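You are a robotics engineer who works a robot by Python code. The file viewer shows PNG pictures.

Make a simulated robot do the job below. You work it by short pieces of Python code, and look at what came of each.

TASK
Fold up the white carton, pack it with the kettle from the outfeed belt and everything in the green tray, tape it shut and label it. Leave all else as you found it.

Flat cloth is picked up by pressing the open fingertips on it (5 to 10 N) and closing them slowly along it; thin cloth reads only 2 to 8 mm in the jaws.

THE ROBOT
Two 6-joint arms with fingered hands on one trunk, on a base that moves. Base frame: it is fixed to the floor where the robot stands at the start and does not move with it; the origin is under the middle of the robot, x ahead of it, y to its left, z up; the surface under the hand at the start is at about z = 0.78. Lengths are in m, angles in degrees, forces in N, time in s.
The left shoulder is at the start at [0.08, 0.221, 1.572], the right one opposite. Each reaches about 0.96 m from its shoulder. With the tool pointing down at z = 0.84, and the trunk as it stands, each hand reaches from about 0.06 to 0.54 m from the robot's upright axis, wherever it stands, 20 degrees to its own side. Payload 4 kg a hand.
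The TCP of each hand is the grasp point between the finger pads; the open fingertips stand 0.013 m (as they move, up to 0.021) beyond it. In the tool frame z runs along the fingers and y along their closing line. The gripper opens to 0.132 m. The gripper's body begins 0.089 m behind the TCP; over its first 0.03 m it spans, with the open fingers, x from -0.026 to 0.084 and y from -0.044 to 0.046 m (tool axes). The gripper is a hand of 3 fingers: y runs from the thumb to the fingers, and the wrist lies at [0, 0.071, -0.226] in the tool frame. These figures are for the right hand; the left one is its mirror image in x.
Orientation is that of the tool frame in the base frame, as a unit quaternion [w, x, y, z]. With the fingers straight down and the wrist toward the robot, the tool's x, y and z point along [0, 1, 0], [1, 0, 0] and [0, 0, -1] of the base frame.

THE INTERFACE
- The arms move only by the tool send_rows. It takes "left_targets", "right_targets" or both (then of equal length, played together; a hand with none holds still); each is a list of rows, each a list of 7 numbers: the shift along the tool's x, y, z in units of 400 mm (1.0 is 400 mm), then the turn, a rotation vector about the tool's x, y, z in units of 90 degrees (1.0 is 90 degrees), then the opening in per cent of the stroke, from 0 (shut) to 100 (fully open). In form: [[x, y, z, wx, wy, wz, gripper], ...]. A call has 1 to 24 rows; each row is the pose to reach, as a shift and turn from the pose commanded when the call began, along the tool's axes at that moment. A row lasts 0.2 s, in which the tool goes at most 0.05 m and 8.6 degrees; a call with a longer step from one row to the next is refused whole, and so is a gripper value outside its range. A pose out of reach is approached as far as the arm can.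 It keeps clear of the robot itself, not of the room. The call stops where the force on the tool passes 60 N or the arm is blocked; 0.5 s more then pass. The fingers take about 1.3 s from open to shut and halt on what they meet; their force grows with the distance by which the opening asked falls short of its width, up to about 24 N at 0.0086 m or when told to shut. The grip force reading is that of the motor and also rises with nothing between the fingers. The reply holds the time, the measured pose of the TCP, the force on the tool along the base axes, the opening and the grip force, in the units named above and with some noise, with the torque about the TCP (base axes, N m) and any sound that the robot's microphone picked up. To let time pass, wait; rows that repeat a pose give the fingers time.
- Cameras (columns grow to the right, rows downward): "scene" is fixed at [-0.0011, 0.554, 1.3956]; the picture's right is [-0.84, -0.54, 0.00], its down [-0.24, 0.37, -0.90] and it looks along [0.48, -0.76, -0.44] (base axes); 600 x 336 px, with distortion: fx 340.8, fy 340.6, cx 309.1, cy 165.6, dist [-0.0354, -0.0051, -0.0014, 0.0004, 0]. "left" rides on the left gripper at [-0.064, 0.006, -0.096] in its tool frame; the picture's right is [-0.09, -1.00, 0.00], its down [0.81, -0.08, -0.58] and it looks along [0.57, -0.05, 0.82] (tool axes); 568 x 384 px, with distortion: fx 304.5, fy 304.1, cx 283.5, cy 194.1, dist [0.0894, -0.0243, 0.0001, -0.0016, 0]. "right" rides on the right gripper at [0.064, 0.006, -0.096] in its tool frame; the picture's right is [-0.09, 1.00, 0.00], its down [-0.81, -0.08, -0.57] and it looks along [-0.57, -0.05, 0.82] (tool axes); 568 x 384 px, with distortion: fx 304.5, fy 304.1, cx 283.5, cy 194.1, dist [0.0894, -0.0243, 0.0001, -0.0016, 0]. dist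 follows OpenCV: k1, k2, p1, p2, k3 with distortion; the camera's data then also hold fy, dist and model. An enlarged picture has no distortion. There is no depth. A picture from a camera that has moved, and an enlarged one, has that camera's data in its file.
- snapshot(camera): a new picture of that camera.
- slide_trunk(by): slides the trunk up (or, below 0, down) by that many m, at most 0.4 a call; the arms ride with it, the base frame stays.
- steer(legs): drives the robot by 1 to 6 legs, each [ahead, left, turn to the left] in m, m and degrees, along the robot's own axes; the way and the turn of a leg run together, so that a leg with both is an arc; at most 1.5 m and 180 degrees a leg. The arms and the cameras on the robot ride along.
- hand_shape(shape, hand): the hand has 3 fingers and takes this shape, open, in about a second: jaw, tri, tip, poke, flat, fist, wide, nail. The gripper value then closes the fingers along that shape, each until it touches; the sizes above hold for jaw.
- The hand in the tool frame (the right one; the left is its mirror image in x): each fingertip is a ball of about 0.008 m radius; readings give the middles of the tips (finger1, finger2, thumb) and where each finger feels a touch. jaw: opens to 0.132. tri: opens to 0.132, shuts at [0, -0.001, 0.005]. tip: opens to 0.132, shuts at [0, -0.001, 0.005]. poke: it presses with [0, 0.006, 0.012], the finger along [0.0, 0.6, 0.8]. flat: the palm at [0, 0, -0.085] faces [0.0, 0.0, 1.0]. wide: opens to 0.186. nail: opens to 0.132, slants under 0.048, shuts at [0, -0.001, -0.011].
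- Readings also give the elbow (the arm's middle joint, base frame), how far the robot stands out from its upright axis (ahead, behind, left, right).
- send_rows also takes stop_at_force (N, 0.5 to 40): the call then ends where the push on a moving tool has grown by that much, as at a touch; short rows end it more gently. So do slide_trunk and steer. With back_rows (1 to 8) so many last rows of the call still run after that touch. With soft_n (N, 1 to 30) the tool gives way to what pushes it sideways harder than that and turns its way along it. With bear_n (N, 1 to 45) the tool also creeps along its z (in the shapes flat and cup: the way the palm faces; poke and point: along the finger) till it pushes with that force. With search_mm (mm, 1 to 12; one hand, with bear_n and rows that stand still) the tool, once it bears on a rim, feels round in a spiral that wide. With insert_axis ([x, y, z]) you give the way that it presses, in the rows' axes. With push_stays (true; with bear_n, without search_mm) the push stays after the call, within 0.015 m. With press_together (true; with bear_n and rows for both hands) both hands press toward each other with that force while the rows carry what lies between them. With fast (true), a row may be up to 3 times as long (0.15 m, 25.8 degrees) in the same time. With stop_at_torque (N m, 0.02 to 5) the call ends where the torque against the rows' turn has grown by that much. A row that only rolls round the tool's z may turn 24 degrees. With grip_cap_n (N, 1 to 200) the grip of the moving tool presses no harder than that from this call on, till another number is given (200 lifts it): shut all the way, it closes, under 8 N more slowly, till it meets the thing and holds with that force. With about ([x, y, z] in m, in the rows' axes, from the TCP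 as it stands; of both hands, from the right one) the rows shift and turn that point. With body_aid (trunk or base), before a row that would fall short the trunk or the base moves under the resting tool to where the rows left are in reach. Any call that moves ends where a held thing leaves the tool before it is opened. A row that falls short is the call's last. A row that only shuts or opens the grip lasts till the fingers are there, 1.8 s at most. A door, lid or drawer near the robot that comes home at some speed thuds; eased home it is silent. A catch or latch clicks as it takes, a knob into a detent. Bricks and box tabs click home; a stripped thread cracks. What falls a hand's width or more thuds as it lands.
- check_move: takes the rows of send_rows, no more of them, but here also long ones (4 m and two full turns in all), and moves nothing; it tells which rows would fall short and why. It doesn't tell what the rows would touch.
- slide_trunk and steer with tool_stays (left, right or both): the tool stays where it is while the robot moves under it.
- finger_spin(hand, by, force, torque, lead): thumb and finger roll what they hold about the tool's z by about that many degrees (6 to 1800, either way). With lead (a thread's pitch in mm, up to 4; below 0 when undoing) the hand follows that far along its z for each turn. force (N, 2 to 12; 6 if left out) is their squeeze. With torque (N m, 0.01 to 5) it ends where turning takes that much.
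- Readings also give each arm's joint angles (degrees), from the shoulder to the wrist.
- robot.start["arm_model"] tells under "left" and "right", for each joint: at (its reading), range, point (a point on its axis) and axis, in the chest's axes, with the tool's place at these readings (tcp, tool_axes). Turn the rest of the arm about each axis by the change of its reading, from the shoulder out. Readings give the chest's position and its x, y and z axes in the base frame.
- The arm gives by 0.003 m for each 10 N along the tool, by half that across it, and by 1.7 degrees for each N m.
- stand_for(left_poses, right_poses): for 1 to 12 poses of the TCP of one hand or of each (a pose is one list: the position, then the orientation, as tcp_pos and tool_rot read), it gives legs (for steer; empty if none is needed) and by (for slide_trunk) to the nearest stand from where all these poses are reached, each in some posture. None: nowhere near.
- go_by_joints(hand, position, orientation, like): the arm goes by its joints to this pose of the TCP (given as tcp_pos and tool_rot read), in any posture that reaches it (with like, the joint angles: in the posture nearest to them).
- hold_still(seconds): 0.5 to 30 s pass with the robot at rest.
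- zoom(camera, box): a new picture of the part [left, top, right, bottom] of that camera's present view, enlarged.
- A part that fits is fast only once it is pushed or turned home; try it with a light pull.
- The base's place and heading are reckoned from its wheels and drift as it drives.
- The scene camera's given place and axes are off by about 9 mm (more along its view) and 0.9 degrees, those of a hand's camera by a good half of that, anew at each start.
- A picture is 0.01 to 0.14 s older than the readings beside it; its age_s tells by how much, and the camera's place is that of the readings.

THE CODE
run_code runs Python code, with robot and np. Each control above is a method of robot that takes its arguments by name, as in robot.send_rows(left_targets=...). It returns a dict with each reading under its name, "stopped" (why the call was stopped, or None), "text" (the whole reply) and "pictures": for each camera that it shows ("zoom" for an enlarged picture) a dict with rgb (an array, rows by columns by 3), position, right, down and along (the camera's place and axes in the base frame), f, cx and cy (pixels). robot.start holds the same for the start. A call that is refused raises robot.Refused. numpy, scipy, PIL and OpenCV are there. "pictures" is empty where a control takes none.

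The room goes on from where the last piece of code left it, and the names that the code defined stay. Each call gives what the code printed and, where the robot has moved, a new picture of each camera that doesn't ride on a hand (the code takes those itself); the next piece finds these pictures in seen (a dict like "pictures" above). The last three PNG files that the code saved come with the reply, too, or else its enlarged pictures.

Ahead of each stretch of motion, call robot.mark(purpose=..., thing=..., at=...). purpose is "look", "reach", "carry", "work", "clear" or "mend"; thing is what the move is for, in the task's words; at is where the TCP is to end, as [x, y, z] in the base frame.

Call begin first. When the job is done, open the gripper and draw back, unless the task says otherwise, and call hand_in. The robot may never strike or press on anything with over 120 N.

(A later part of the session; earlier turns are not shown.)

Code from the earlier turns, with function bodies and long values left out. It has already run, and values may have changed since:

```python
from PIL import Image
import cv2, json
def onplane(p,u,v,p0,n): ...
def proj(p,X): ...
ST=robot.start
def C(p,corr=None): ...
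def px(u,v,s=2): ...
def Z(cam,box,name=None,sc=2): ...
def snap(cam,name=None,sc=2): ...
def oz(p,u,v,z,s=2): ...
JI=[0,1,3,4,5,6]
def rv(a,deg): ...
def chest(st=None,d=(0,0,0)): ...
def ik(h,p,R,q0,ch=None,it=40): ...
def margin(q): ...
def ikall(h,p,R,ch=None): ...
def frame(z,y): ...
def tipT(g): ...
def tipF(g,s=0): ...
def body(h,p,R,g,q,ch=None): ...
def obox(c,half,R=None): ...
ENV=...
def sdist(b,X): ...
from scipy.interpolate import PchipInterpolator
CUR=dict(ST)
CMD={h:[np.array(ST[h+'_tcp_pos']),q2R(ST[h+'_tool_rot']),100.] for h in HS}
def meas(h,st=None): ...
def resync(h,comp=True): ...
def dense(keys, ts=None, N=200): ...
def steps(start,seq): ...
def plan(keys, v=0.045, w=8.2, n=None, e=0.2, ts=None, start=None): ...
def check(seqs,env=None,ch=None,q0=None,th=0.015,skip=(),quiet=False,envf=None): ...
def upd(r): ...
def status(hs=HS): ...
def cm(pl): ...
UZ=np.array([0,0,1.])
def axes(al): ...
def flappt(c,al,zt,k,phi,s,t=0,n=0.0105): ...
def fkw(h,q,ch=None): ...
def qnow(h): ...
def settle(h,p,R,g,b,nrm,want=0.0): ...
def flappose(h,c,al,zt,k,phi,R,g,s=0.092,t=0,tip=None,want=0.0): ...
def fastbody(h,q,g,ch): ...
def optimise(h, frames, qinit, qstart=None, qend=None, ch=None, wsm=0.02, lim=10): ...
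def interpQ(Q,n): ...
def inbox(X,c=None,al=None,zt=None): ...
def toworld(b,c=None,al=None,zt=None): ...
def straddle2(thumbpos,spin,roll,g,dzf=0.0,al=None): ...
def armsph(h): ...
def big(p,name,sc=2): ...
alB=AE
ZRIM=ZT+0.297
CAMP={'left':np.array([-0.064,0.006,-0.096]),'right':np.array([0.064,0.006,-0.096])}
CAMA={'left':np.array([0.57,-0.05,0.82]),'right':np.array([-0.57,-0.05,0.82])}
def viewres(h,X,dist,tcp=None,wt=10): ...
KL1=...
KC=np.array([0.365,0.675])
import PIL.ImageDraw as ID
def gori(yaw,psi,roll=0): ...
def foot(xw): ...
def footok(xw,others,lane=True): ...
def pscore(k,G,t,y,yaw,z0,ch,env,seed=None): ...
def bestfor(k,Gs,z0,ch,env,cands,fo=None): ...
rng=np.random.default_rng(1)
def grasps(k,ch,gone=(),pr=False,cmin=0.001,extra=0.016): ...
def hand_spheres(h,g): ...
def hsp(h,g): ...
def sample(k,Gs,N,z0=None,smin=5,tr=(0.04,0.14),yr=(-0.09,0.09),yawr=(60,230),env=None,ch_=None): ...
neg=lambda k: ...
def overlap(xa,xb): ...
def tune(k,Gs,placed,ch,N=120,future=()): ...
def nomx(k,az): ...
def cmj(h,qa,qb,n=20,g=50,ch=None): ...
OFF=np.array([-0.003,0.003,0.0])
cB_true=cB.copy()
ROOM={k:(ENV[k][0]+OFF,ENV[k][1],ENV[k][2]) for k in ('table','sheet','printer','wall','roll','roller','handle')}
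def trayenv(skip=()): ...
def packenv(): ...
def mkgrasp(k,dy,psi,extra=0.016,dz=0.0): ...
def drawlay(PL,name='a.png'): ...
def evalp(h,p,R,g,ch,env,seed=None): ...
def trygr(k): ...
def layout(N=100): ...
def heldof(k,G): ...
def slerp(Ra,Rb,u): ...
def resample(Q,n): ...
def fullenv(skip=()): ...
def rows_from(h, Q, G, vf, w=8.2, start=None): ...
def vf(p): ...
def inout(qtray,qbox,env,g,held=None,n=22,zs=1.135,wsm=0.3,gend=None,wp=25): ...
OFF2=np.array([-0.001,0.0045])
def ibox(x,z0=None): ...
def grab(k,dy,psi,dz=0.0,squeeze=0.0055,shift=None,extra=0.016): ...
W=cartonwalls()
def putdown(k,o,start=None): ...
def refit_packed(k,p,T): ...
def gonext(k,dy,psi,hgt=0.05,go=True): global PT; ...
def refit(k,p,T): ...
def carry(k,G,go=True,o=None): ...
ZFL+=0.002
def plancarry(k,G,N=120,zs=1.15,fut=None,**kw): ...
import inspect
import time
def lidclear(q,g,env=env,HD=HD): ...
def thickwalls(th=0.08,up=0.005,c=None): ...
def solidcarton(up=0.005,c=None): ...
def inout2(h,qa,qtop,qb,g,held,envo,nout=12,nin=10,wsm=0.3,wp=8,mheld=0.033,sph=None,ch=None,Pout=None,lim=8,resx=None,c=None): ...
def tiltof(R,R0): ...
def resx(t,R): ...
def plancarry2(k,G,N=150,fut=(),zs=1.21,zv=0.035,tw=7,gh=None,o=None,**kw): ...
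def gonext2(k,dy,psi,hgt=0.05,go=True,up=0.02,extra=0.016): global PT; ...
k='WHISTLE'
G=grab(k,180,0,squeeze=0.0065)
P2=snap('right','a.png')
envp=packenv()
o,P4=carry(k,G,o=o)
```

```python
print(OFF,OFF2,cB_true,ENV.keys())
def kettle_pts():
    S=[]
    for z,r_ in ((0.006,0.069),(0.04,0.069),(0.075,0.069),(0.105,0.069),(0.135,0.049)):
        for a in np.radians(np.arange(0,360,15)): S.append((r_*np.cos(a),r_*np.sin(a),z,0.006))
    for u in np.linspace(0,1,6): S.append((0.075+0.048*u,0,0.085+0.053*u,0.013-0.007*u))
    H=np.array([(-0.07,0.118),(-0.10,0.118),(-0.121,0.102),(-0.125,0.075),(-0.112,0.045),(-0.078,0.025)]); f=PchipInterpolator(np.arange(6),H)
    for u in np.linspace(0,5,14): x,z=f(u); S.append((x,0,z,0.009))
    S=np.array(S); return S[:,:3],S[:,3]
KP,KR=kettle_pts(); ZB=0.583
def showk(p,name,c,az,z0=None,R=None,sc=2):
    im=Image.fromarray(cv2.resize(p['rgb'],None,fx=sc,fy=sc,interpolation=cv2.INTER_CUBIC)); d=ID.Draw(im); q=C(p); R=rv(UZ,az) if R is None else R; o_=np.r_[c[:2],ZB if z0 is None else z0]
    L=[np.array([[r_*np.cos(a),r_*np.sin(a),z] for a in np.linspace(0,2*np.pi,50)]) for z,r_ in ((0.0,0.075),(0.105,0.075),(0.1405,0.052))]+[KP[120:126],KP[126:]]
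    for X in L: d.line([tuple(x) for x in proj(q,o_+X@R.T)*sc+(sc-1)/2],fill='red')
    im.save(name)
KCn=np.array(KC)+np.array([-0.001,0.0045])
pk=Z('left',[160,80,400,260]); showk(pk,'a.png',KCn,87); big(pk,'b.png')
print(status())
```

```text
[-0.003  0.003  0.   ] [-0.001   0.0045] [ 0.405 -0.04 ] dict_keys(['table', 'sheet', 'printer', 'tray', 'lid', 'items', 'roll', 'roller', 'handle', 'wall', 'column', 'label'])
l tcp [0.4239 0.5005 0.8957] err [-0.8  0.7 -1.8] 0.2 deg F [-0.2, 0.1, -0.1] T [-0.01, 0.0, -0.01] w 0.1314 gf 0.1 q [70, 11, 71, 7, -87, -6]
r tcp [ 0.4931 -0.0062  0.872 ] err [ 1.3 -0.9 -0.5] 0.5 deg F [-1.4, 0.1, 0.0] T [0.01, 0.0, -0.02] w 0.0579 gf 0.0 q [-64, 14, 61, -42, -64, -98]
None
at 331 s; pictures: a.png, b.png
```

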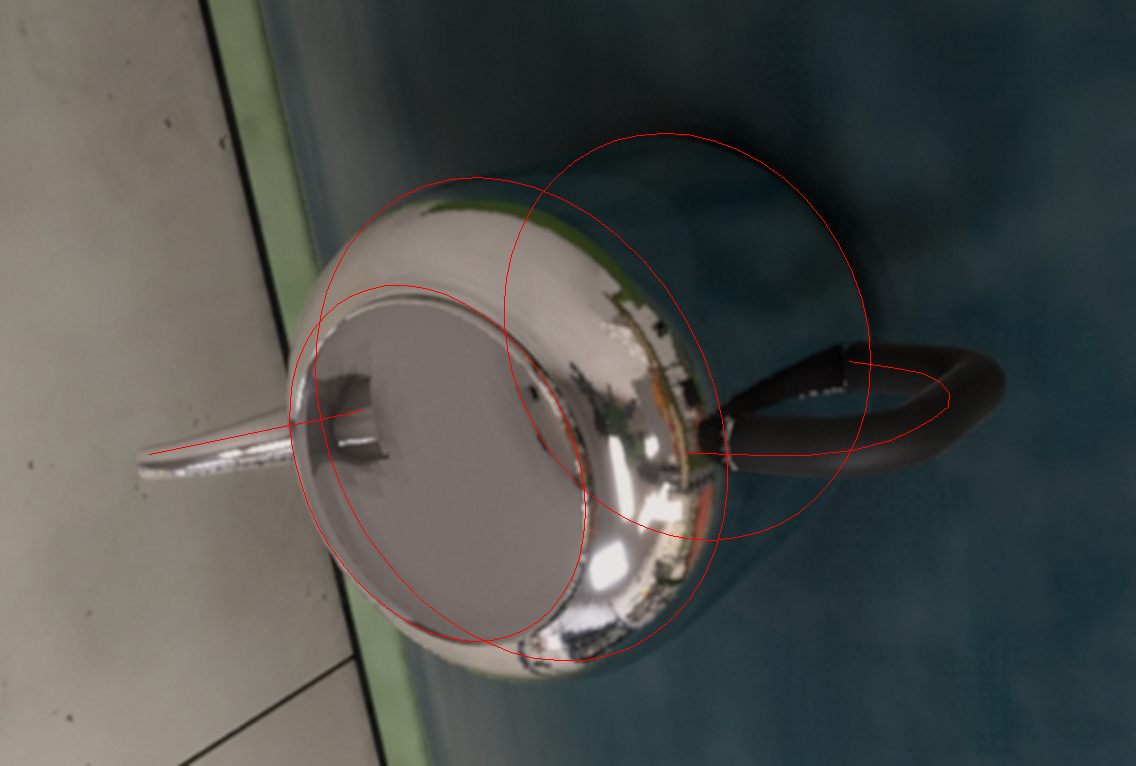

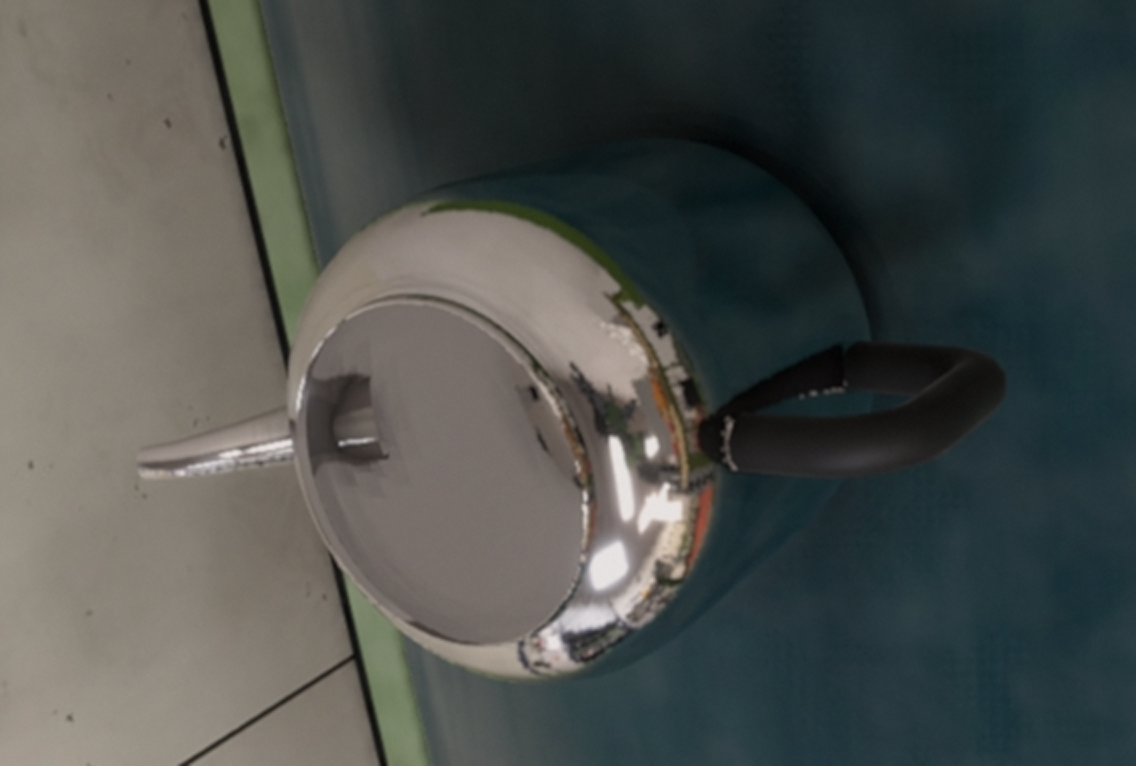

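```python
nrm=np.r_[axes(87+90)[0]]; ax_=axes(87)[0]
def kprof(p,uv,c=KCn):
    q=C(p); out=[]
    for u,v in uv:
        a=oz(p,u,v,0.6); d=a-q['position']; s=((np.r_[c,0]-q['position'])@nrm)/(d@nrm); X=q['position']+s*d; out.append([(X-np.r_[c,0])@ax_,X[2]-ZB])
    return np.array(out)
print(C(pk)['position'])
print(kprof(pk,[(715,440),(800,445),(880,442),(940,415),(980,380),(930,365),(860,362),(145,463),(280,438)]))
```

```text
[0.4481 0.4366 0.9834]
[[-0.0727  0.1068]
 [-0.0983  0.109 ]
 [-0.1181  0.1048]
 [-0.1254  0.081 ]
 [-0.1254  0.0466]
 [-0.1052  0.0296]
 [-0.0814  0.0252]
 [ 0.1149  0.1465]
 [ 0.0828  0.117 ]]
at 331 s; pictures: none, as the robot has not moved
```

```python
Hh=np.array([(-0.073,0.112),(-0.10,0.114),(-0.121,0.102),(-0.126,0.075),(-0.125,0.047),(-0.105,0.03),(-0.08,0.025)]); f_=PchipInterpolator(np.arange(7),Hh)
KP[126:]=[(f_(u)[0],0,f_(u)[1]) for u in np.linspace(0,6,14)]
ch0=chest(CUR); print(ch0, chest(ST))
def chat(bx,by,dz=0,hd=0):
    Rh=rv(UZ,hd); c0=np.array([0,0,ch0[0][2]+dz]); return c0+np.array([bx,by,0]),Rh@chest(ST)[1]
def colat(bx,by,hd=0):
    b=ROOM['column']; Rh=rv(UZ,hd); off=b[0]-np.r_[ch0[0][:2],0]; return (Rh@off+np.array([bx,by,0]),b[1],Rh)
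HG=0.098
def kgrip(delta,psi,hg=HG):
    # tool pose in the kettle's frame
    R=gori(delta,psi,0); return np.array([0,0,hg])-R@[0,0,0.0],R
def kpose(c3,az,grip): Rk=rv(UZ,az); return np.array(c3)+Rk@grip[0],Rk@grip[1]
GK=114; envP={**W,**packenv()}
out=[]
for bx in (0.05,0.0,-0.08,-0.16,-0.24):
  for by in (0.1,0,-0.1,-0.2,-0.3):
    ch=chat(bx,by); best=None
    for delta in (-125,-110,-90,-65,65,90,115):
      for psi in (-20,-10,0,10,20):
        gr=kgrip(delta,psi); p,R=kpose(toworld([-0.042,0.003,ZFL],zt=0),alB+32,gr); e=evalp('left',p,R,GK+9,ch,envP)
        if not e: continue
        q,m,c=e; s=min(m,c*900)
        if s<0: continue
        top=-99
        for th in (30,0,-25):
            p,R=kpose(toworld([0,0,ZRIM+0.025],zt=0),alB+th,gr); q2,er=ik('left',p,R,q,ch)
            if er<1e-3: top=max(top,margin(q2))
        out.append((min(s,top+8),bx,by,delta,psi,round(m),round(c,3),round(top),q[JI].round().astype(int).tolist()))
out.sort(key=lambda a:-a[0])
for o_ in out[:25]: print(o_)
print([o_ for o_ in out if o_[1]==0 and o_[2]==0][:6])
```

```text
(array([ 0.1405, -0.1841,  1.5735]), array([[ 1.    ,  0.0006,  0.0011],
       [-0.0007,  1.    ,  0.0017],
       [-0.0011, -0.0017,  1.    ]])) (array([ 0.0041, -0.0001,  1.5717]), array([[ 1.    ,  0.    ,  0.0034],
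       [ 0.    ,  1.    , -0.0002],
       [-0.0034,  0.0002,  1.    ]]))
(np.float64(7.1393605412678625), -0.16, -0.3, -90, -10, 12, np.float64(0.017), -1, [2, 29, 41, -24, -103, -52])
(np.float64(5.026156366017168), -0.24, 0, 90, -10, 23, np.float64(0.006), 25, [-27, 25, 47, 11, -32, 149])
(np.float64(3.6526453598515154), 0.0, 0.1, -125, 10, 8, np.float64(0.004), -1, [-59, 24, 49, -23, -107, -20])
(np.float64(3.315264110916253), -0.08, 0.1, -125, 10, 9, np.float64(0.004), 6, [-52, 40, 21, -26, -93, -21])
(np.float64(2.802027702217714), 0.05, 0.1, -125, 10, 4, np.float64(0.005), -5, [-65, 19, 57, -21, -111, -16])
(np.float64(2.523356100637656), -0.08, -0.3, -90, -10, 4, np.float64(0.017), -5, [2, 12, 67, -26, -111, -56])
(np.float64(2.0608985909911537), -0.16, -0.1, -110, -10, 6, np.float64(0.002), -1, [-22, 42, 18, -22, -95, -44])
(np.float64(2.0578785301954285), -0.16, -0.3, -110, -20, 4, np.float64(0.002), 6, [0, 41, 16, -30, -91, -67])
(np.float64(1.9476043208206733), 0.0, 0.1, -125, 0, 8, np.float64(0.004), -6, [-55, 28, 43, -18, -107, -27])
(np.float64(1.9207519163697748), -0.08, -0.2, -110, -20, 4, np.float64(0.002), -6, [-12, 19, 55, -25, -111, -65])
(np.float64(1.9164130185641177), -0.16, -0.2, -90, 0, 8, np.float64(0.002), -3, [-13, 25, 49, -23, -107, -35])
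(np.float64(1.8287526379048533), -0.16, 0, 90, -10, 14, np.float64(0.002), 20, [-32, 11, 68, 4, -38, 158])
(np.float64(1.471268586443443), 0.05, -0.2, 90, -10, 32, np.float64(0.002), -1, [-12, -31, 106, 25, -40, 126])
(np.float64(1.4535903914755592), -0.16, 0.1, 90, 0, 10, np.float64(0.002), 23, [-38, 24, 50, 12, -35, 162])
(np.float64(1.4302459191995212), -0.16, -0.2, -90, -10, 10, np.float64(0.017), -7, [-9, 31, 37, -18, -105, -41])
(np.float64(1.4090274361949726), -0.24, -0.1, 90, -10, 31, np.float64(0.002), 27, [-16, 17, 60, 21, -39, 133])
(np.float64(1.3909674220629595), 0.0, 0, 90, 0, 3, np.float64(0.002), 10, [-41, -8, 91, 7, -43, 169])
(np.float64(1.2127081873742895), 0.05, 0, -125, 10, 1, np.float64(0.002), -4, [-58, 4, 77, -25, -114, -25])
(np.float64(1.1391646721151432), -0.16, -0.1, -90, 0, 11, np.float64(0.005), -7, [-23, 33, 34, -16, -104, -24])
(np.float64(1.0748760969506714), -0.08, -0.3, -110, -20, 9, np.float64(0.001), 1, [0, 17, 58, -31, -106, -76])
(np.float64(0.9944690985051262), 0.0, -0.3, -110, -20, 5, np.float64(0.001), -3, [1, 3, 77, -32, -110, -79])
(np.float64(0.9826873587151653), 0.05, -0.3, -110, -20, 5, np.float64(0.001), -4, [1, -5, 85, -32, -110, -79])
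(np.float64(0.9571408247017119), 0.05, 0.1, 90, 0, 7, np.float64(0.001), -6, [-58, -2, 84, -10, -43, -165])
(np.float64(0.6868908329519154), 0.0, 0, -125, 10, 5, np.float64(0.001), 0, [-52, 8, 72, -28, -110, -29])
(np.float64(0.6185782852675885), -0.08, -0.1, -110, -10, 3, np.float64(0.002), -7, [-26, 19, 57, -21, -112, -47])
[(np.float64(1.3909674220629595), 0.0, 0, 90, 0, 3, np.float64(0.002), 10, [-41, -8, 91, 7, -43, 169]), (np.float64(0.6868908329519154), 0.0, 0, -125, 10, 5, np.float64(0.001), 0, [-52, 8, 72, -28, -110, -29]), (np.float64(0.16334883174228543), 0.0, 0, 115, 0, 25, np.float64(0.0), 3, [-46, -8, 90, -20, -47, -147]), (np.float64(0.10297974964065468), 0.0, 0, -125, 0, 3, np.float64(0.0), -5, [-48, 12, 68, -23, -112, -37])]
at 331 s; pictures: none, as the robot has not moved
```

```python
def kgrip(delta,psi,roll=0,hg=HG): return np.array([0,0,hg]),gori(delta,psi,roll)
def kclear(c3,az,env,R=None):
    X=np.array(c3)+KP@(rv(UZ,az) if R is None else R).T; return {j:float((sdist(b,X)-KR).min()) for j,b in env.items()}
print({j:round(v,3) for j,v in kclear(toworld([-0.042,0.003,ZFL],zt=0),alB+32,envP).items()})
def kscore(x,ch,seed=None,h='left',full=False):
    t,y,th,delta,psi,roll=x; c3=toworld([t,y,ZFL],zt=0); gr=kgrip(delta,psi,roll,0.10); p,R=kpose(c3,alB+th,gr); e=evalp(h,p,R,GK+9,ch,envP,seed)
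    if not e: return -99,None
    q,m,c=e; kc=min(kclear(c3,alB+th,envP).values()); off=abs(abs(delta)-90)
    p2,R2=kpose(c3+UZ*0.075+axes(alB)[0]*0.003,alB+th,gr); q2,er=ik(h,p2,R2,q,ch,20); m2=margin(q2)+4
    s=min(m,m2,c*700,kc*1200+2)-max(0,abs(roll)-7)-max(0,abs(psi)-12)-max(0,off-35)
    if full: return dict(s=round(s,1),m=round(m,1),m2=round(m2-4,1),c=round(c,3),kc=round(kc,3),x=np.round(x,3).tolist(),q=q[JI].round().astype(int).tolist())
    return s,q
def kopt(ch,x0,N=250,h='left'):
    x=np.array(x0,float); s,q=kscore(x,ch,h=h)
    for i in range(N):
        x2=x+rng.normal(size=6)*np.array([0.002,0.002,3,5,3,2.5])*(1-0.8*i/N)*(rng.random(6)<0.6); s2,q2=kscore(x2,ch,q,h)
        if s2>s: s,q,x=s2,q2,x2
    return x,q
t0=time.time(); KO={}
for bx,by in ((0,0),(0,0.1),(-0.08,0),(-0.08,0.1),(-0.16,0),(-0.08,-0.15),(-0.16,-0.15)):
    for x0 in ([-0.045,0.003,38,-120,5,0],[-0.045,0.003,38,95,-5,0]):
        ch=chat(bx,by); x,q=kopt(ch,x0); KO[bx,by,x0[3]]=(x,q); print(bx,by,kscore(x,ch,q,full=True))
print(time.time()-t0)
```

```text
{'wF': 0.094, 'wN': 0.005, 'wL': 0.035, 'wR': 0.04, 'CARE CLOTH': 0.025, 'FILTER': 0.035, 'DESCALER': 0.022, 'POLISH': 0.02, 'KETTLE LID': 0.015, 'LID SEAL': 0.033, 'WHISTLE': 0.034}
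0 0 {'s': np.float64(4.1), 'm': np.float64(11.4), 'm2': np.float64(0.3), 'c': np.float64(0.013), 'kc': 0.002, 'x': [-0.041, -0.002, 28.154, -124.818, 12.214, -6.778], 'q': [-52, 3, 79, -28, -104, -33]}
0 0 {'s': np.float64(9.1), 'm': np.float64(14.8), 'm2': np.float64(10.5), 'c': np.float64(0.013), 'kc': 0.013, 'x': [-0.051, 0.003, 44.618, 95.513, -4.647, -7.114], 'q': [-48, -4, 88, -17, -54, -157]}
0 0.1 {'s': np.float64(3.1), 'm': np.float64(11.8), 'm2': np.float64(-0.7), 'c': np.float64(0.011), 'kc': 0.003, 'x': [-0.042, -0.002, 30.269, -125.155, 12.036, -7.023], 'q': [-59, 18, 59, -24, -103, -22]}
0 0.1 {'s': np.float64(11.6), 'm': np.float64(15.2), 'm2': np.float64(10.0), 'c': np.float64(0.017), 'kc': 0.012, 'x': [-0.04, -0.005, 40.282, 90.344, -7.436, -7.016], 'q': [-57, 10, 71, -20, -52, -157]}
-0.08 0 {'s': np.float64(10.2), 'm': np.float64(17.9), 'm2': np.float64(6.6), 'c': np.float64(0.015), 'kc': 0.007, 'x': [-0.036, 0.0, 28.605, -125.115, 12.278, -6.977], 'q': [-43, 13, 67, -30, -97, -39]}
-0.08 0 {'s': np.float64(9.0), 'm': np.float64(9.1), 'm2': np.float64(5.8), 'c': np.float64(0.013), 'kc': 0.006, 'x': [-0.053, -0.004, 41.935, 101.565, -2.077, -5.616], 'q': [-39, 4, 78, -12, -50, -163]}
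-0.08 0.1 {'s': np.float64(10.3), 'm': np.float64(20.5), 'm2': np.float64(6.4), 'c': np.float64(0.016), 'kc': 0.007, 'x': [-0.037, -0.001, 29.368, -125.071, 11.71, -6.309], 'q': [-51, 29, 42, -27, -94, -27]}
-0.08 0.1 {'s': np.float64(11.5), 'm': np.float64(12.4), 'm2': np.float64(8.0), 'c': np.float64(0.016), 'kc': 0.01, 'x': [-0.05, 0.001, 41.725, 94.527, -4.32, -6.992], 'q': [-48, 17, 62, -15, -48, -160]}
-0.16 0 {'s': np.float64(11.1), 'm': np.float64(23.0), 'm2': np.float64(8.7), 'c': np.float64(0.016), 'kc': 0.01, 'x': [-0.039, -0.001, 34.292, -124.745, 6.248, -6.945], 'q': [-36, 30, 41, -27, -92, -39]}
-0.16 0 {'s': np.float64(17.1), 'm': np.float64(17.6), 'm2': np.float64(14.3), 'c': np.float64(0.025), 'kc': 0.013, 'x': [-0.042, -0.003, 44.576, 76.837, -0.594, -7.449], 'q': [-29, 18, 60, 13, -48, 154]}
-0.08 -0.15 {'s': np.float64(9.3), 'm': np.float64(16.2), 'm2': np.float64(5.3), 'c': np.float64(0.013), 'kc': 0.011, 'x': [-0.038, 0.002, 39.945, -124.96, 7.801, -7.07], 'q': [-24, 2, 81, -30, -99, -49]}
-0.08 -0.15 {'s': np.float64(11.0), 'm': np.float64(38.1), 'm2': np.float64(32.7), 'c': np.float64(0.016), 'kc': 0.009, 'x': [-0.036, 0.003, 31.522, 88.23, 2.253, -7.361], 'q': [-11, -2, 86, 25, -61, 134]}
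-0.16 -0.15 {'s': np.float64(11.0), 'm': np.float64(19.2), 'm2': np.float64(7.5), 'c': np.float64(0.016), 'kc': 0.008, 'x': [-0.041, -0.0, 33.828, -117.772, 4.661, -6.87], 'q': [-20, 16, 63, -29, -96, -51]}
-0.16 -0.15 {'s': np.float64(13.6), 'm': np.float64(42.2), 'm2': np.float64(36.2), 'c': np.float64(0.02), 'kc': 0.01, 'x': [-0.038, -0.003, 33.272, 84.908, 2.435, -7.456], 'q': [-10, 11, 70, 26, -60, 130]}
11.761514663696289
at 331 s; pictures: none, as the robot has not moved
```

```python
ps=snap('scene','a.png'); big(KL1,'b.png'); print(C(KL1)['position'],C(KL1)['along'])
print({k_:v for k_,v in CUR.items() if k_ not in('text',) and ('stand' in k_ or 'base' in k_ or 'trunk' in k_ or 'ahead' in k_)})
print(CUR['text'])
pl_=snap('left')
for uv in [(350,0),(460,470),(530,768),(375,0),(552,768),(1050,0),(1040,300),(1136,0)]: print(uv,oz(pl_,*uv,0.583).round(3))
```

```text
[0.4488 0.4336 0.9821] [-0.2636  0.5742 -0.7751]
{'trunk travel left (down, up)': [-0.826, 0.014], 'stands out': [0.428, 0.29, 0.765, 0.314]}
t: 330.7
left_tcp_pos: [0.4239, 0.5005, 0.8957]
left_tool_rot: [0.123, 0.186, 0.935, 0.276]
left_force: [-0.2, 0.1, -0.1]
left_torque: [-0.01, 0.0, -0.01]
left_grip_width: 0.1314
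left_grip_force: 0.1
left_shape: jaw
left_fingertips: [[-0.0121, 0.0742, 0.0047], [0.0126, 0.0746, 0.005], [-0.0005, -0.0748, 0.0039]]
left_joint angles: [70.0, 10.7, 0.0, 70.7, 6.7, -87.4, -5.8]
left_elbow: [0.2538, 0.1358, 1.2126]
right_tcp_pos: [0.4931, -0.0062, 0.872]
right_tool_rot: [0.002, -0.687, 0.727, -0.003]
right_force: [-1.4, 0.1, 0.0]
right_torque: [0.01, 0.0, -0.02]
right_grip_width: 0.0579
right_grip_force: 0.0
right_shape: jaw
right_fingertips: [[0.0117, 0.0365, 0.0055], [-0.012, 0.0368, 0.0054], [-0.0004, -0.0371, 0.0044]]
right_joint angles: [-63.5, 14.4, 0.0, 61.1, -41.5, -63.9, -98.3]
right_elbow: [0.2751, -0.2912, 1.2215]
right joints allow a turn about the tool's z of: [80.0, -50.0]
trunk travel left (down, up): [-0.826, 0.014]
robot x, y, heading: [0.1384, -0.1868, 0.1]
stands out: [0.428, 0.29, 0.765, 0.314]
chest position: [0.1405, -0.1841, 1.5735]
chest axes: [[1.0, -0.0007, -0.0011], [0.0006, 1.0, -0.0017], [0.0011, 0.0017, 1.0]]
stops so far: 1, the hardest at 62 N
(350, 0) [0.641 0.866 0.583]
(460, 470) [0.224 0.887 0.583]
(530, 768) [-0.157  0.895  0.583]
(375, 0) [0.633 0.839 0.583]
(552, 768) [-0.142  0.859  0.583]
(1050, 0) [0.495 0.423 0.583]
(1040, 300) [0.358 0.423 0.583]
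(1136, 0) [0.485 0.395 0.583]
at 331 s; pictures: a.png, b.png
```

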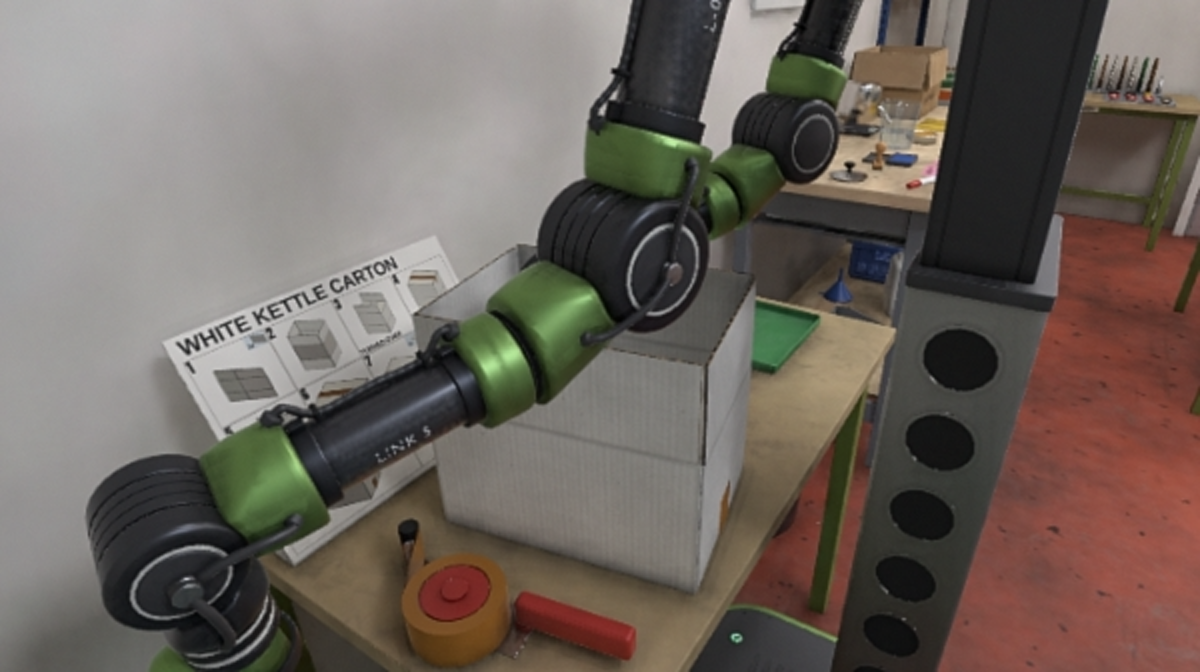

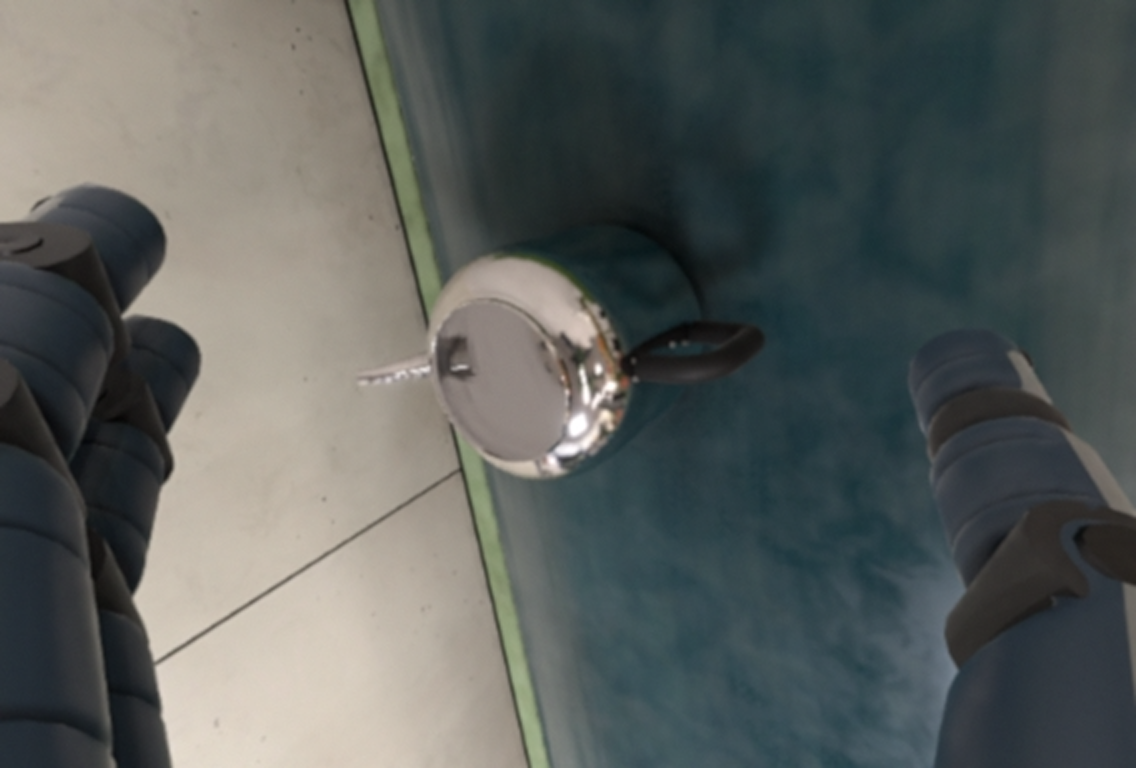

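```python
KCt=np.array([0.365,0.679])
envB={'table':ROOM['table'],'roll':ROOM['roll'],'belt':obox([0,0.64,0.55],[1.0,0.25,0.033],np.eye(3))}
def pickscore(x,bx,by,seed=None,full=False,dzs=(-0.15,-0.22,-0.29,-0.36)):
    gr=kgrip(x[3],x[4],x[5],0.10); p,R=kpose(np.r_[KCt,ZB],87,gr); best=(-99,None,None)
    for dz in dzs:
        ch=chat(bx,by,dz); e=evalp('left',p,R,141,ch,envB,seed)
        if not e: continue
        s=min(e[1],e[2]*700,18)+dz*20
        if s>best[0]: best=(s,e[0],dz)
    return best
def kopt2(bx,by,x0,N=250):
    ch=chat(bx,by); x=np.array(x0,float)
    def ev(x,q=None,qp=None):
        s,q=kscore(x,ch,q)
        if q is None: return -99,None,None
        sp,qp,dz=pickscore(x,bx,by,qp)
        if qp is None: return s-60,q,None
        gap=abs(q[6]-qp[6])>180
        return min(s,sp+8)+0.1*sp-(30+abs(abs(q[6])-180) if gap else 0),q,qp
    s,q,qp=ev(x)
    for i in range(N):
        x2=x+rng.normal(size=6)*np.array([0.002,0.002,3,5,3,2.5])*(1-0.8*i/N)*(rng.random(6)<0.6); s2,q2,qp2=ev(x2,q,qp)
        if s2>s: s,q,qp,x=s2,q2,qp2,x2
    return s,x,q,qp
t0=time.time(); KO={}
for bx,by in ((0,0),(-0.04,0),(-0.08,0),(0,-0.05),(-0.04,-0.05),(0,-0.1)):
    for x0 in ([-0.04,0.0,32,-122,10,-6],[-0.04,0.0,35,72,-3,-7]):
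        s,x,q,qp=kopt2(bx,by,x0); KO[bx,by,x0[3]]=(x,q,qp); ps_=pickscore(x,bx,by,qp)
        print(bx,by,round(s,1),kscore(x,chat(bx,by),q,full=True),'pick',ps_[2],None if qp is None else ps_[1][JI].round().astype(int).tolist())
print(time.time()-t0)
```

```text
0 0 9.2 {'s': np.float64(7.7), 'm': np.float64(14.9), 'm2': np.float64(4.1), 'c': np.float64(0.012), 'kc': 0.005, 'x': [-0.03, 0.005, 23.151, -125.206, 12.076, -7.119], 'q': [-50, 2, 80, -30, -100, -39]} pick -0.15 [53, 28, 32, -41, -55, -65]
0 0 10.0 {'s': np.float64(8.6), 'm': np.float64(27.5), 'm2': np.float64(23.5), 'c': np.float64(0.012), 'kc': 0.006, 'x': [-0.039, -0.002, 31.084, 70.909, 0.336, -7.0], 'q': [-39, -3, 87, 19, -56, 144]} pick -0.22 [62, 30, 44, 34, -74, 86]
-0.04 0 10.4 {'s': np.float64(9.0), 'm': np.float64(16.4), 'm2': np.float64(5.5), 'c': np.float64(0.014), 'kc': 0.007, 'x': [-0.033, 0.003, 25.476, -125.406, 11.898, -7.017], 'q': [-46, 7, 74, -30, -99, -40]} pick -0.22 [50, 25, 51, -36, -70, -74]
-0.04 0 10.7 {'s': np.float64(9.3), 'm': np.float64(35.1), 'm2': np.float64(30.3), 'c': np.float64(0.013), 'kc': 0.009, 'x': [-0.038, -0.003, 33.889, 65.661, 0.291, -7.0], 'q': [-35, 3, 81, 22, -58, 137]} pick -0.22 [59, 37, 30, 35, -70, 81]
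-0.08 0 12.0 {'s': np.float64(10.7), 'm': np.float64(18.2), 'm2': np.float64(7.0), 'c': np.float64(0.016), 'kc': 0.007, 'x': [-0.034, -0.001, 27.404, -124.571, 12.122, -6.924], 'q': [-43, 13, 67, -31, -97, -39]} pick -0.22 [46, 32, 39, -37, -68, -67]
-0.08 0 12.3 {'s': np.float64(11.1), 'm': np.float64(38.5), 'm2': np.float64(32.6), 'c': np.float64(0.016), 'kc': 0.008, 'x': [-0.036, -0.0, 32.654, 68.722, 3.814, -7.0], 'q': [-30, 9, 72, 26, -59, 134]} pick -0.29 [55, 39, 40, 34, -79, 95]
0 -0.05 9.4 {'s': 8.0, 'm': np.float64(14.7), 'm2': np.float64(4.1), 'c': np.float64(0.012), 'kc': 0.005, 'x': [-0.034, -0.005, 25.206, -124.887, 11.773, -6.69], 'q': [-46, -2, 85, -31, -100, -41]} pick -0.22 [56, 29, 44, -37, -64, -77]
0 -0.05 11.3 {'s': np.float64(10.0), 'm': np.float64(10.5), 'm2': np.float64(9.6), 'c': np.float64(0.015), 'kc': 0.011, 'x': [-0.041, -0.008, 37.214, 79.284, -4.801, -7.482], 'q': [-39, -8, 92, 5, -51, 162]} pick -0.22 [64, 36, 34, 35, -62, 86]
-0.04 -0.05 10.7 {'s': np.float64(9.5), 'm': np.float64(16.2), 'm2': np.float64(5.5), 'c': np.float64(0.014), 'kc': 0.006, 'x': [-0.034, 0.002, 25.872, -124.834, 9.913, -6.39], 'q': [-41, 3, 80, -31, -99, -46]} pick -0.29 [53, 31, 53, -35, -77, -82]
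-0.04 -0.05 12.3 {'s': np.float64(11.1), 'm': np.float64(13.2), 'm2': np.float64(10.7), 'c': np.float64(0.016), 'kc': 0.008, 'x': [-0.038, -0.011, 39.719, 81.678, 0.044, -6.948], 'q': [-32, -2, 86, 11, -52, 159]} pick -0.29 [61, 38, 42, 33, -72, 100]
0 -0.1 10.1 {'s': np.float64(8.9), 'm': np.float64(15.7), 'm2': np.float64(5.1), 'c': np.float64(0.013), 'kc': 0.007, 'x': [-0.035, -0.003, 27.263, -124.977, 8.802, -7.159], 'q': [-39, -6, 90, -30, -99, -47]} pick -0.29 [59, 37, 43, -34, -71, -86]
0 -0.1 12.4 {'s': np.float64(11.3), 'm': np.float64(21.8), 'm2': np.float64(18.6), 'c': np.float64(0.017), 'kc': 0.011, 'x': [-0.04, -0.003, 35.752, 83.208, -0.628, -7.227], 'q': [-27, -12, 96, 15, -54, 150]} pick -0.36 [66, 41, 49, 32, -82, 102]
278.5932939052582
at 331 s; pictures: none, as the robot has not moved
```

```python
def intool(p,h,uv,x0,s=2):
    pm,Rm=meas(h); q=C(p); out=[]
    for (u,v),x_ in zip(uv,x0):
        X=onplane(q,*px(u,v,s),pm+Rm[:,0]*x_,Rm[:,0]); out.append((X-pm)@Rm)
    return np.array(out)
pl_=snap('left')
print(intool(pl_,'left',[(965,372),(997,432),(1095,570),(1136,680)],[0,0,0,0]))
print(intool(pl_,'left',[(105,245),(10,260)],[-0.012,-0.012]))
z1=Z('left',[380,130,568,384],'a.png'); z2=Z('scene',[0,200,200,336],'b.png')
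# kettle's outline against the floor, as a check of the shoulder
def rmin(p,u,v,c,hs=np.linspace(0,0.14,141)):
    q=C(p); a=oz(p,u,v,0.6); d=a-q['position']; X=q['position']+np.outer((ZB+hs-q['position'][2])/d[2],d); return np.linalg.norm(X[:,:2]-c,axis=1)
sil=[(289,380),(300,315),(330,262),(380,218),(440,190),(520,165),(600,143),(330,552),(380,615),(440,662),(520,680),(600,668),(680,625)]
env_=np.min([rmin(pk,u,v,KCn+np.array([-0.0015,0.0005])) for u,v in sil],0); print({h_:round(float(env_[h_]),4) for h_ in range(60,141,5)})
```

```text
[[-0.     -0.0779  0.0065]
 [-0.     -0.0728 -0.0124]
 [ 0.     -0.0683 -0.0407]
 [-0.     -0.0616 -0.0556]]
[[-0.012   0.0754  0.004 ]
 [-0.012   0.0836 -0.0041]]
{60: 0.0759, 65: 0.0758, 70: 0.0759, 75: 0.0762, 80: 0.0767, 85: 0.076, 90: 0.0752, 95: 0.0746, 100: 0.0743, 105: 0.0742, 110: 0.0733, 115: 0.0723, 120: 0.0707, 125: 0.0675, 130: 0.0629, 135: 0.0585, 140: 0.0529}
at 331 s; pictures: a.png, b.png
```

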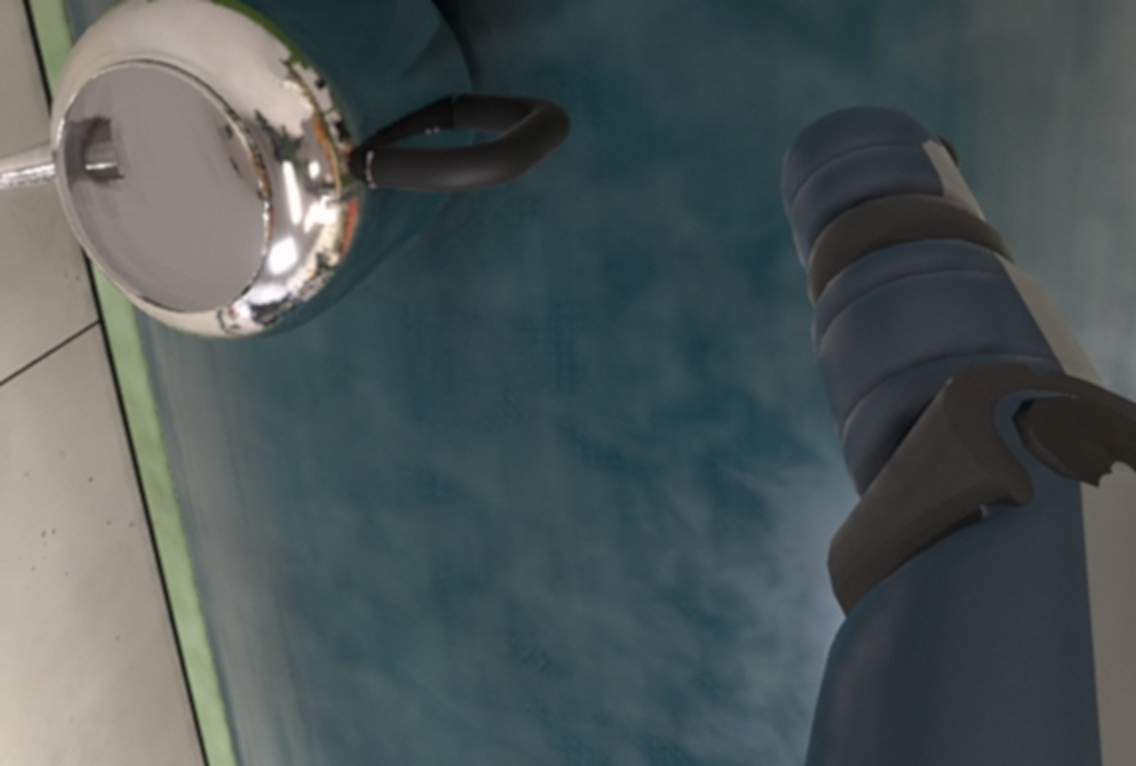

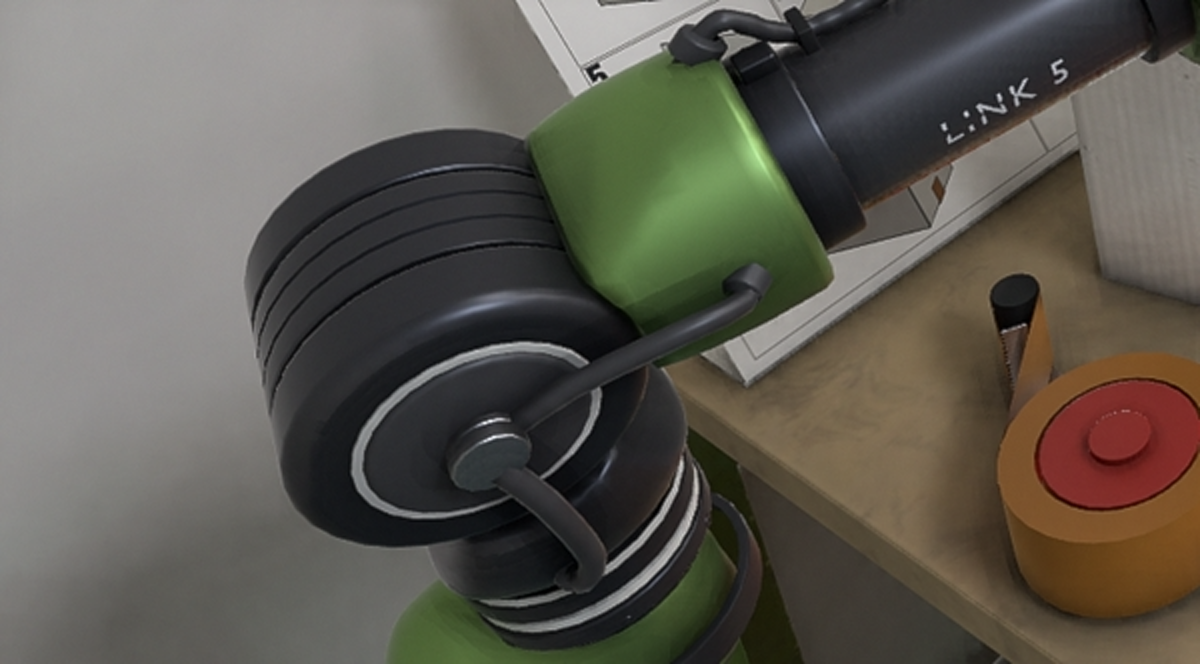

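```python
HG=0.107
def kscore(x,ch,seed=None,h='left',full=False):
    t,y,th,delta,psi,roll=x; c3=toworld([t,y,ZFL],zt=0); gr=kgrip(delta,psi,roll,HG); p,R=kpose(c3,alB+th,gr); e=evalp(h,p,R,GK+9,ch,envP,seed)
    if not e: return -99,None
    q,m,c=e; kd=kclear(c3,alB+th,envP); kc=min(kd.values()); off=abs(abs(delta)-90)
    s=min(m,c*700,kc*1000+1)-max(0,abs(roll)-3)*2-max(0,abs(psi)-6)-max(0,off-25)-(max(0,q[6]-158) if q[6]>0 else 40)
    if full:
        t_,R_,A,r,n=fastbody(h,q,GK+9,ch); D={j:(sdist(b,A)-r) for j,b in envP.items()}; cl={j:(round(float(d.min()),3),int(d.argmin())-len(r),str(n[d.argmin()])) for j,d in D.items() if d.min()<0.025}
        return dict(s=round(float(s),1),m=round(float(m),1),x=np.round(x,3).tolist(),q=q[JI].round().astype(int).tolist(),cl=cl,kd={j:round(v,3) for j,v in kd.items() if v<0.025})
    return s,q
for bx,by in ((0,0),(0,-0.04),(-0.03,-0.03),(0,-0.08)):
    ch=chat(bx,by); x,q=kopt(ch,[-0.039,-0.002,34,72,0,-3],500); KO[bx,by]=(x,q); print(bx,by,kscore(x,ch,q,full=True))
    gr=kgrip(x[3],x[4],x[5],HG); p,R=kpose(np.r_[KCt,ZB],87,gr)
    for dz in (-0.2,-0.25,-0.3):
        e=evalp('left',p,R,141,chat(bx,by,dz),envB)
        if e: print('   pick',dz,e[0][JI].round(),round(e[1]),round(e[2],3))
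```

```text
0 0 {'s': 9.4, 'm': 14.2, 'x': [-0.038, -0.008, 38.254, 74.152, -1.244, -2.928], 'q': [-41, -5, 90, 12, -49, 158], 'cl': {'wN': (0.024, -8, 'arm'), 'wL': (0.014, -7, 'arm'), 'wR': (0.013, -31, 'tip')}, 'kd': {'wN': 0.017, 'wR': 0.018, 'DESCALER': 0.024, 'POLISH': 0.023, 'KETTLE LID': 0.009}}
   pick -0.2 [ 64.  29.  43.  39. -70.  84.] 31 0.108
   pick -0.25 [ 64.  25.  58.  37. -79.  91.] 36 0.108
   pick -0.3 [ 64.  23.  69.  37. -86.  96.] 29 0.108
0 -0.04 {'s': 10.3, 'm': 14.4, 'x': [-0.044, -0.005, 39.742, 76.521, -1.697, -2.997], 'q': [-37, -10, 94, 12, -49, 158], 'cl': {'wN': (0.017, -8, 'arm'), 'wL': (0.015, -8, 'arm'), 'wR': (0.019, -31, 'tip')}, 'kd': {'wN': 0.013, 'wR': 0.018, 'POLISH': 0.024, 'KETTLE LID': 0.015}}
   pick -0.2 [ 65.  42.  18.  43. -61.  75.] 6 0.108
   pick -0.25 [ 65.  32.  46.  38. -74.  88.] 34 0.108
   pick -0.3 [ 65.  29.  59.  37. -83.  95.] 32 0.108
-0.03 -0.03 {'s': 10.2, 'm': 19.2, 'x': [-0.038, -0.007, 44.091, 72.324, 1.226, -3.0], 'q': [-33, -4, 89, 17, -51, 153], 'cl': {'wN': (0.022, -9, 'arm'), 'wL': (0.015, -8, 'arm'), 'wR': (0.017, -31, 'tip')}, 'kd': {'wR': 0.009, 'DESCALER': 0.025, 'POLISH': 0.022, 'KETTLE LID': 0.009}}
   pick -0.25 [ 63.  38.  36.  39. -74.  86.] 24 0.108
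   pick -0.3 [ 63.  34.  52.  37. -83.  93.] 32 0.108
0 -0.08 {'s': 11.1, 'm': 15.0, 'x': [-0.049, 0.002, 42.567, 78.564, -2.456, -2.969], 'q': [-32, -15, 99, 11, -48, 157], 'cl': {'wN': (0.016, -8, 'arm'), 'wL': (0.016, -8, 'arm')}, 'kd': {'wN': 0.011, 'wL': 0.022, 'wR': 0.021, 'KETTLE LID': 0.023}}
   pick -0.25 [ 67.  43.  26.  40. -67.  82.] 14 0.108
   pick -0.3 [ 67.  37.  47.  37. -78.  91.] 35 0.108
at 331 s; pictures: none, as the robot has not moved
```

```python
XK,qplace=KO[0,0]; chA=chat(0,0); chLow=chat(0,0,-0.2); GRK=kgrip(XK[3],XK[4],XK[5],HG)
pk_,Rk_=kpose(np.r_[KCt,ZB],87,GRK)
qhov=ik('left',pk_+UZ*0.10,Rk_,np.array([64,29,0,43,39,-70,84.]),chLow)[0]; print('hover',qhov[JI].round())
envA={j:b for j,b in ROOM.items() if j!='column'}; envA['column']=colat(0,0); envA.update(solidcarton())
up2={j+'_':(b[0]+UZ*0.2,b[1],b[2]) for j,b in envA.items() if j not in('column','wall')}
Xv=toworld([0.0,0.02,1.0],zt=0)
Qp,c_=optimise('right',[dict(g=20,env={**envA,**up2},res=viewres('right',Xv,0.40,np.array([0.53,-0.28,1.15]),wt=25),mtip=0.05,mf=0.05,m=0.05,marm=0.06)],[np.array([-25,12,0,95,-45,-100,-100.])],ch=chA,lim=12)
qpark=Qp[0]; tp,Rp_=fkw('right',qpark,chA); print('park',qpark[JI].round(),tp,Rp_.round(2),c_)
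cam=tp+Rp_@CAMP['right']; print(cam,Rp_@CAMA['right'])
# paths at the present stand
ch=chest(CUR); p0,R0,g0=CMD['right']; env=fullenv(); envo={j:b for j,b in env.items() if j not in W}
q1=ik('right',p0+UZ*0.022,R0,qnow('right'),ch)[0]
qtop=ik('right',toworld([0.10,-0.04,1.135],zt=0),fkw('right',np.array([-58,10,0,112,-46,-106,-100.]))[1],np.array([-58,10,0,112,-46,-106,-100.]),ch)[0]
Q,cst=inout2('right',qpark,qtop,q1,g0,(np.zeros((1,3)),np.array([0.005])),envo,nout=6,nin=9,sph=armsph('left'),wp=6)
for q in Q[::-1]: print(inbox(fkw('right',q)[0],zt=0)[0].round(3),q[JI].round())
```

```text
hover [ 64.  23.  69.  37. -86.  96.]
park [  22.   -3.  124.   20. -103. -160.] [ 0.3901 -0.248   1.1235] [[-0.49 -0.84 -0.22]
 [-0.78  0.31  0.54]
 [-0.38  0.44 -0.81]] 9.227322717988796
[ 0.3753 -0.3478  1.1798] [ 0.1369  0.8711 -0.4714]
[0.092 0.013 0.895] [ -63.   13.   67.  -40.  -67. -102.]
[0.092 0.01  0.917] [ -63.   12.   72.  -40.  -71. -102.]
[0.09  0.007 0.94 ] [ -64.   11.   78.  -40.  -76. -101.]
[0.085 0.003 0.962] [ -64.    9.   83.  -40.  -81. -101.]
[ 0.081 -0.001  0.986] [ -64.    8.   88.  -39.  -85. -100.]
[ 0.083 -0.011  1.01 ] [ -63.    8.   93.  -39.  -90. -100.]
[ 0.085 -0.026  1.032] [ -61.    7.   98.  -38.  -94. -100.]
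[ 0.09  -0.038  1.058] [ -58.    7.  103.  -36.  -98. -101.]
[ 0.096 -0.049  1.087] [ -55.    7.  108.  -33. -102. -102.]
[ 0.148 -0.094  1.128] [ -47.    8.  113.  -35. -102. -104.]
[ 0.15  -0.155  1.12 ] [ -38.    6.  115.  -31. -104. -108.]
[ 0.142 -0.211  1.114] [ -29.    4.  117.  -26. -105. -115.]
[ 0.126 -0.26   1.11 ] [ -20.    3.  118.  -18. -106. -124.]
[ 0.108 -0.304  1.11 ] [  -9.    1.  120.  -10. -106. -134.]
[ 0.09  -0.344  1.113] [   1.   -0.  121.   -0. -106. -143.]
[ 0.073 -0.381  1.118] [  12.   -2.  122.   10. -105. -152.]
[ 0.057 -0.415  1.125] [  22.   -3.  124.   20. -103. -160.]
at 331 s; pictures: none, as the robot has not moved
```

```python
vr=viewres('right',toworld([0.04,0.02,1.02],zt=0),0.36,np.array([0.54,-0.235,1.14]),wt=120)
Qp,c_=optimise('right',[dict(g=20,env={**envA,**up2},res=lambda t,R:vr(t,R)*np.r_[0.6,0.6,0.6,0.2,1,1,1],mtip=0.05,mf=0.05,m=0.05,marm=0.06)],[np.array([-10,12,0,95,-15,-100,-120.])],ch=chA,lim=12,qend=np.array([-20,15,0,95,-30,-100,-105.]),wsm=0.08)
qpark=Qp[0]; tp,Rp_=fkw('right',qpark,chA); print('park',qpark[JI].round(),tp,Rp_.round(2),c_)
def campix(h,t,R,X):
    m=1 if h=='right' else -1; pos=t+R@CAMP[h]; al_=R@CAMA[h]; rt=R@np.array([-0.09,m*1.0,0]); dn=np.cross(al_,rt); v=np.array(X)-pos; return np.c_[283+304*(v@rt)/(v@al_),194+304*(v@dn)/(v@al_)]
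print(campix('right',tp,Rp_,[toworld([a*0.164,b*0.114,ZRIM],zt=0) for a,b in ((1,1),(1,-1),(-1,-1),(-1,1))]).round())
Q,cst=inout2('right',qpark,qtop,q1,g0,(np.zeros((1,3)),np.array([0.005])),envo,nout=6,nin=9,sph=armsph('left'),wp=6)
Qr=Q[::-1]; Gr=list(np.interp(np.arange(len(Qr)),[0,3,len(Qr)-1],[g0,g0,20]))
def vo(p):
    b=inbox(p)[0]
    if abs(b[0])<0.19 and abs(b[1])<0.14: return float(np.interp(p[2],[0.80,0.86,0.95,1.08,1.12],[0.015,0.028,0.04,0.04,0.048]))
    return 0.048
sr=[(p0+UZ*0.022,R0,g0)]+rows_from('right',Qr,Gr,vo); print(len(sr))
Ql=interpQ([qnow('left'),qhov],8); sl=rows_from('left',Ql,100,lambda p:0.045); print(len(sl))
def fit_rows(s,n,start):
    f=dense([start]+s); return [f(u) for u in np.linspace(0,1,n+1)[1:]]
n=max(len(sr),len(sl)); sr2=sr if len(sr)==n else fit_rows(sr,n,tuple(CMD['right'])); sl2=sl if len(sl)==n else fit_rows(sl,n,tuple(CMD['left']))
check({'left':sl2,'right':sr2},env=env,th=0.03); print(steps(tuple(CMD['left']),sl2),steps(tuple(CMD['right']),sr2)); print(sl2[-1][0],sr2[-1][0]); print(cm({'left':sl2,'right':sr2}))
```

```text
park [  22.    4.  112.   31.  -84. -160.] [ 0.5098 -0.2395  1.1337] [[-0.35 -0.93  0.04]
 [-0.71  0.29  0.64]
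 [-0.61  0.2  -0.77]] 54.1663260085506
[[ 334.  211.]
 [ 238.  189.]
 [ 862. -116.]
 [ 618.  103.]]
19
13
left 19 rows; margin (np.float64(27.8), 'J6', 0) ikerr 0.0000 dq 6 end [64, 23, 69, 37, -86, 96] {}
right 19 rows; margin (np.float64(11.5), 'J7', 18) ikerr 0.0000 dq 8 end [22, 4, 112, 31, -84, -160] {'wF': (0.012, 'thumb', 0), 'wR': (0.028, 'fore', 0), 'KETTLE LID': (0.014, 'fing', 0), 'WHISTLE': (0.024, 'tip', 0)}
(np.float64(0.012518281420947804), np.float64(5.229992141754288)) (np.float64(0.04559331254310618), np.float64(7.78132820623885))
[0.5072 0.4935 0.9896] [ 0.6512 -0.4248  1.1354]
True
at 331 s; pictures: scene
```

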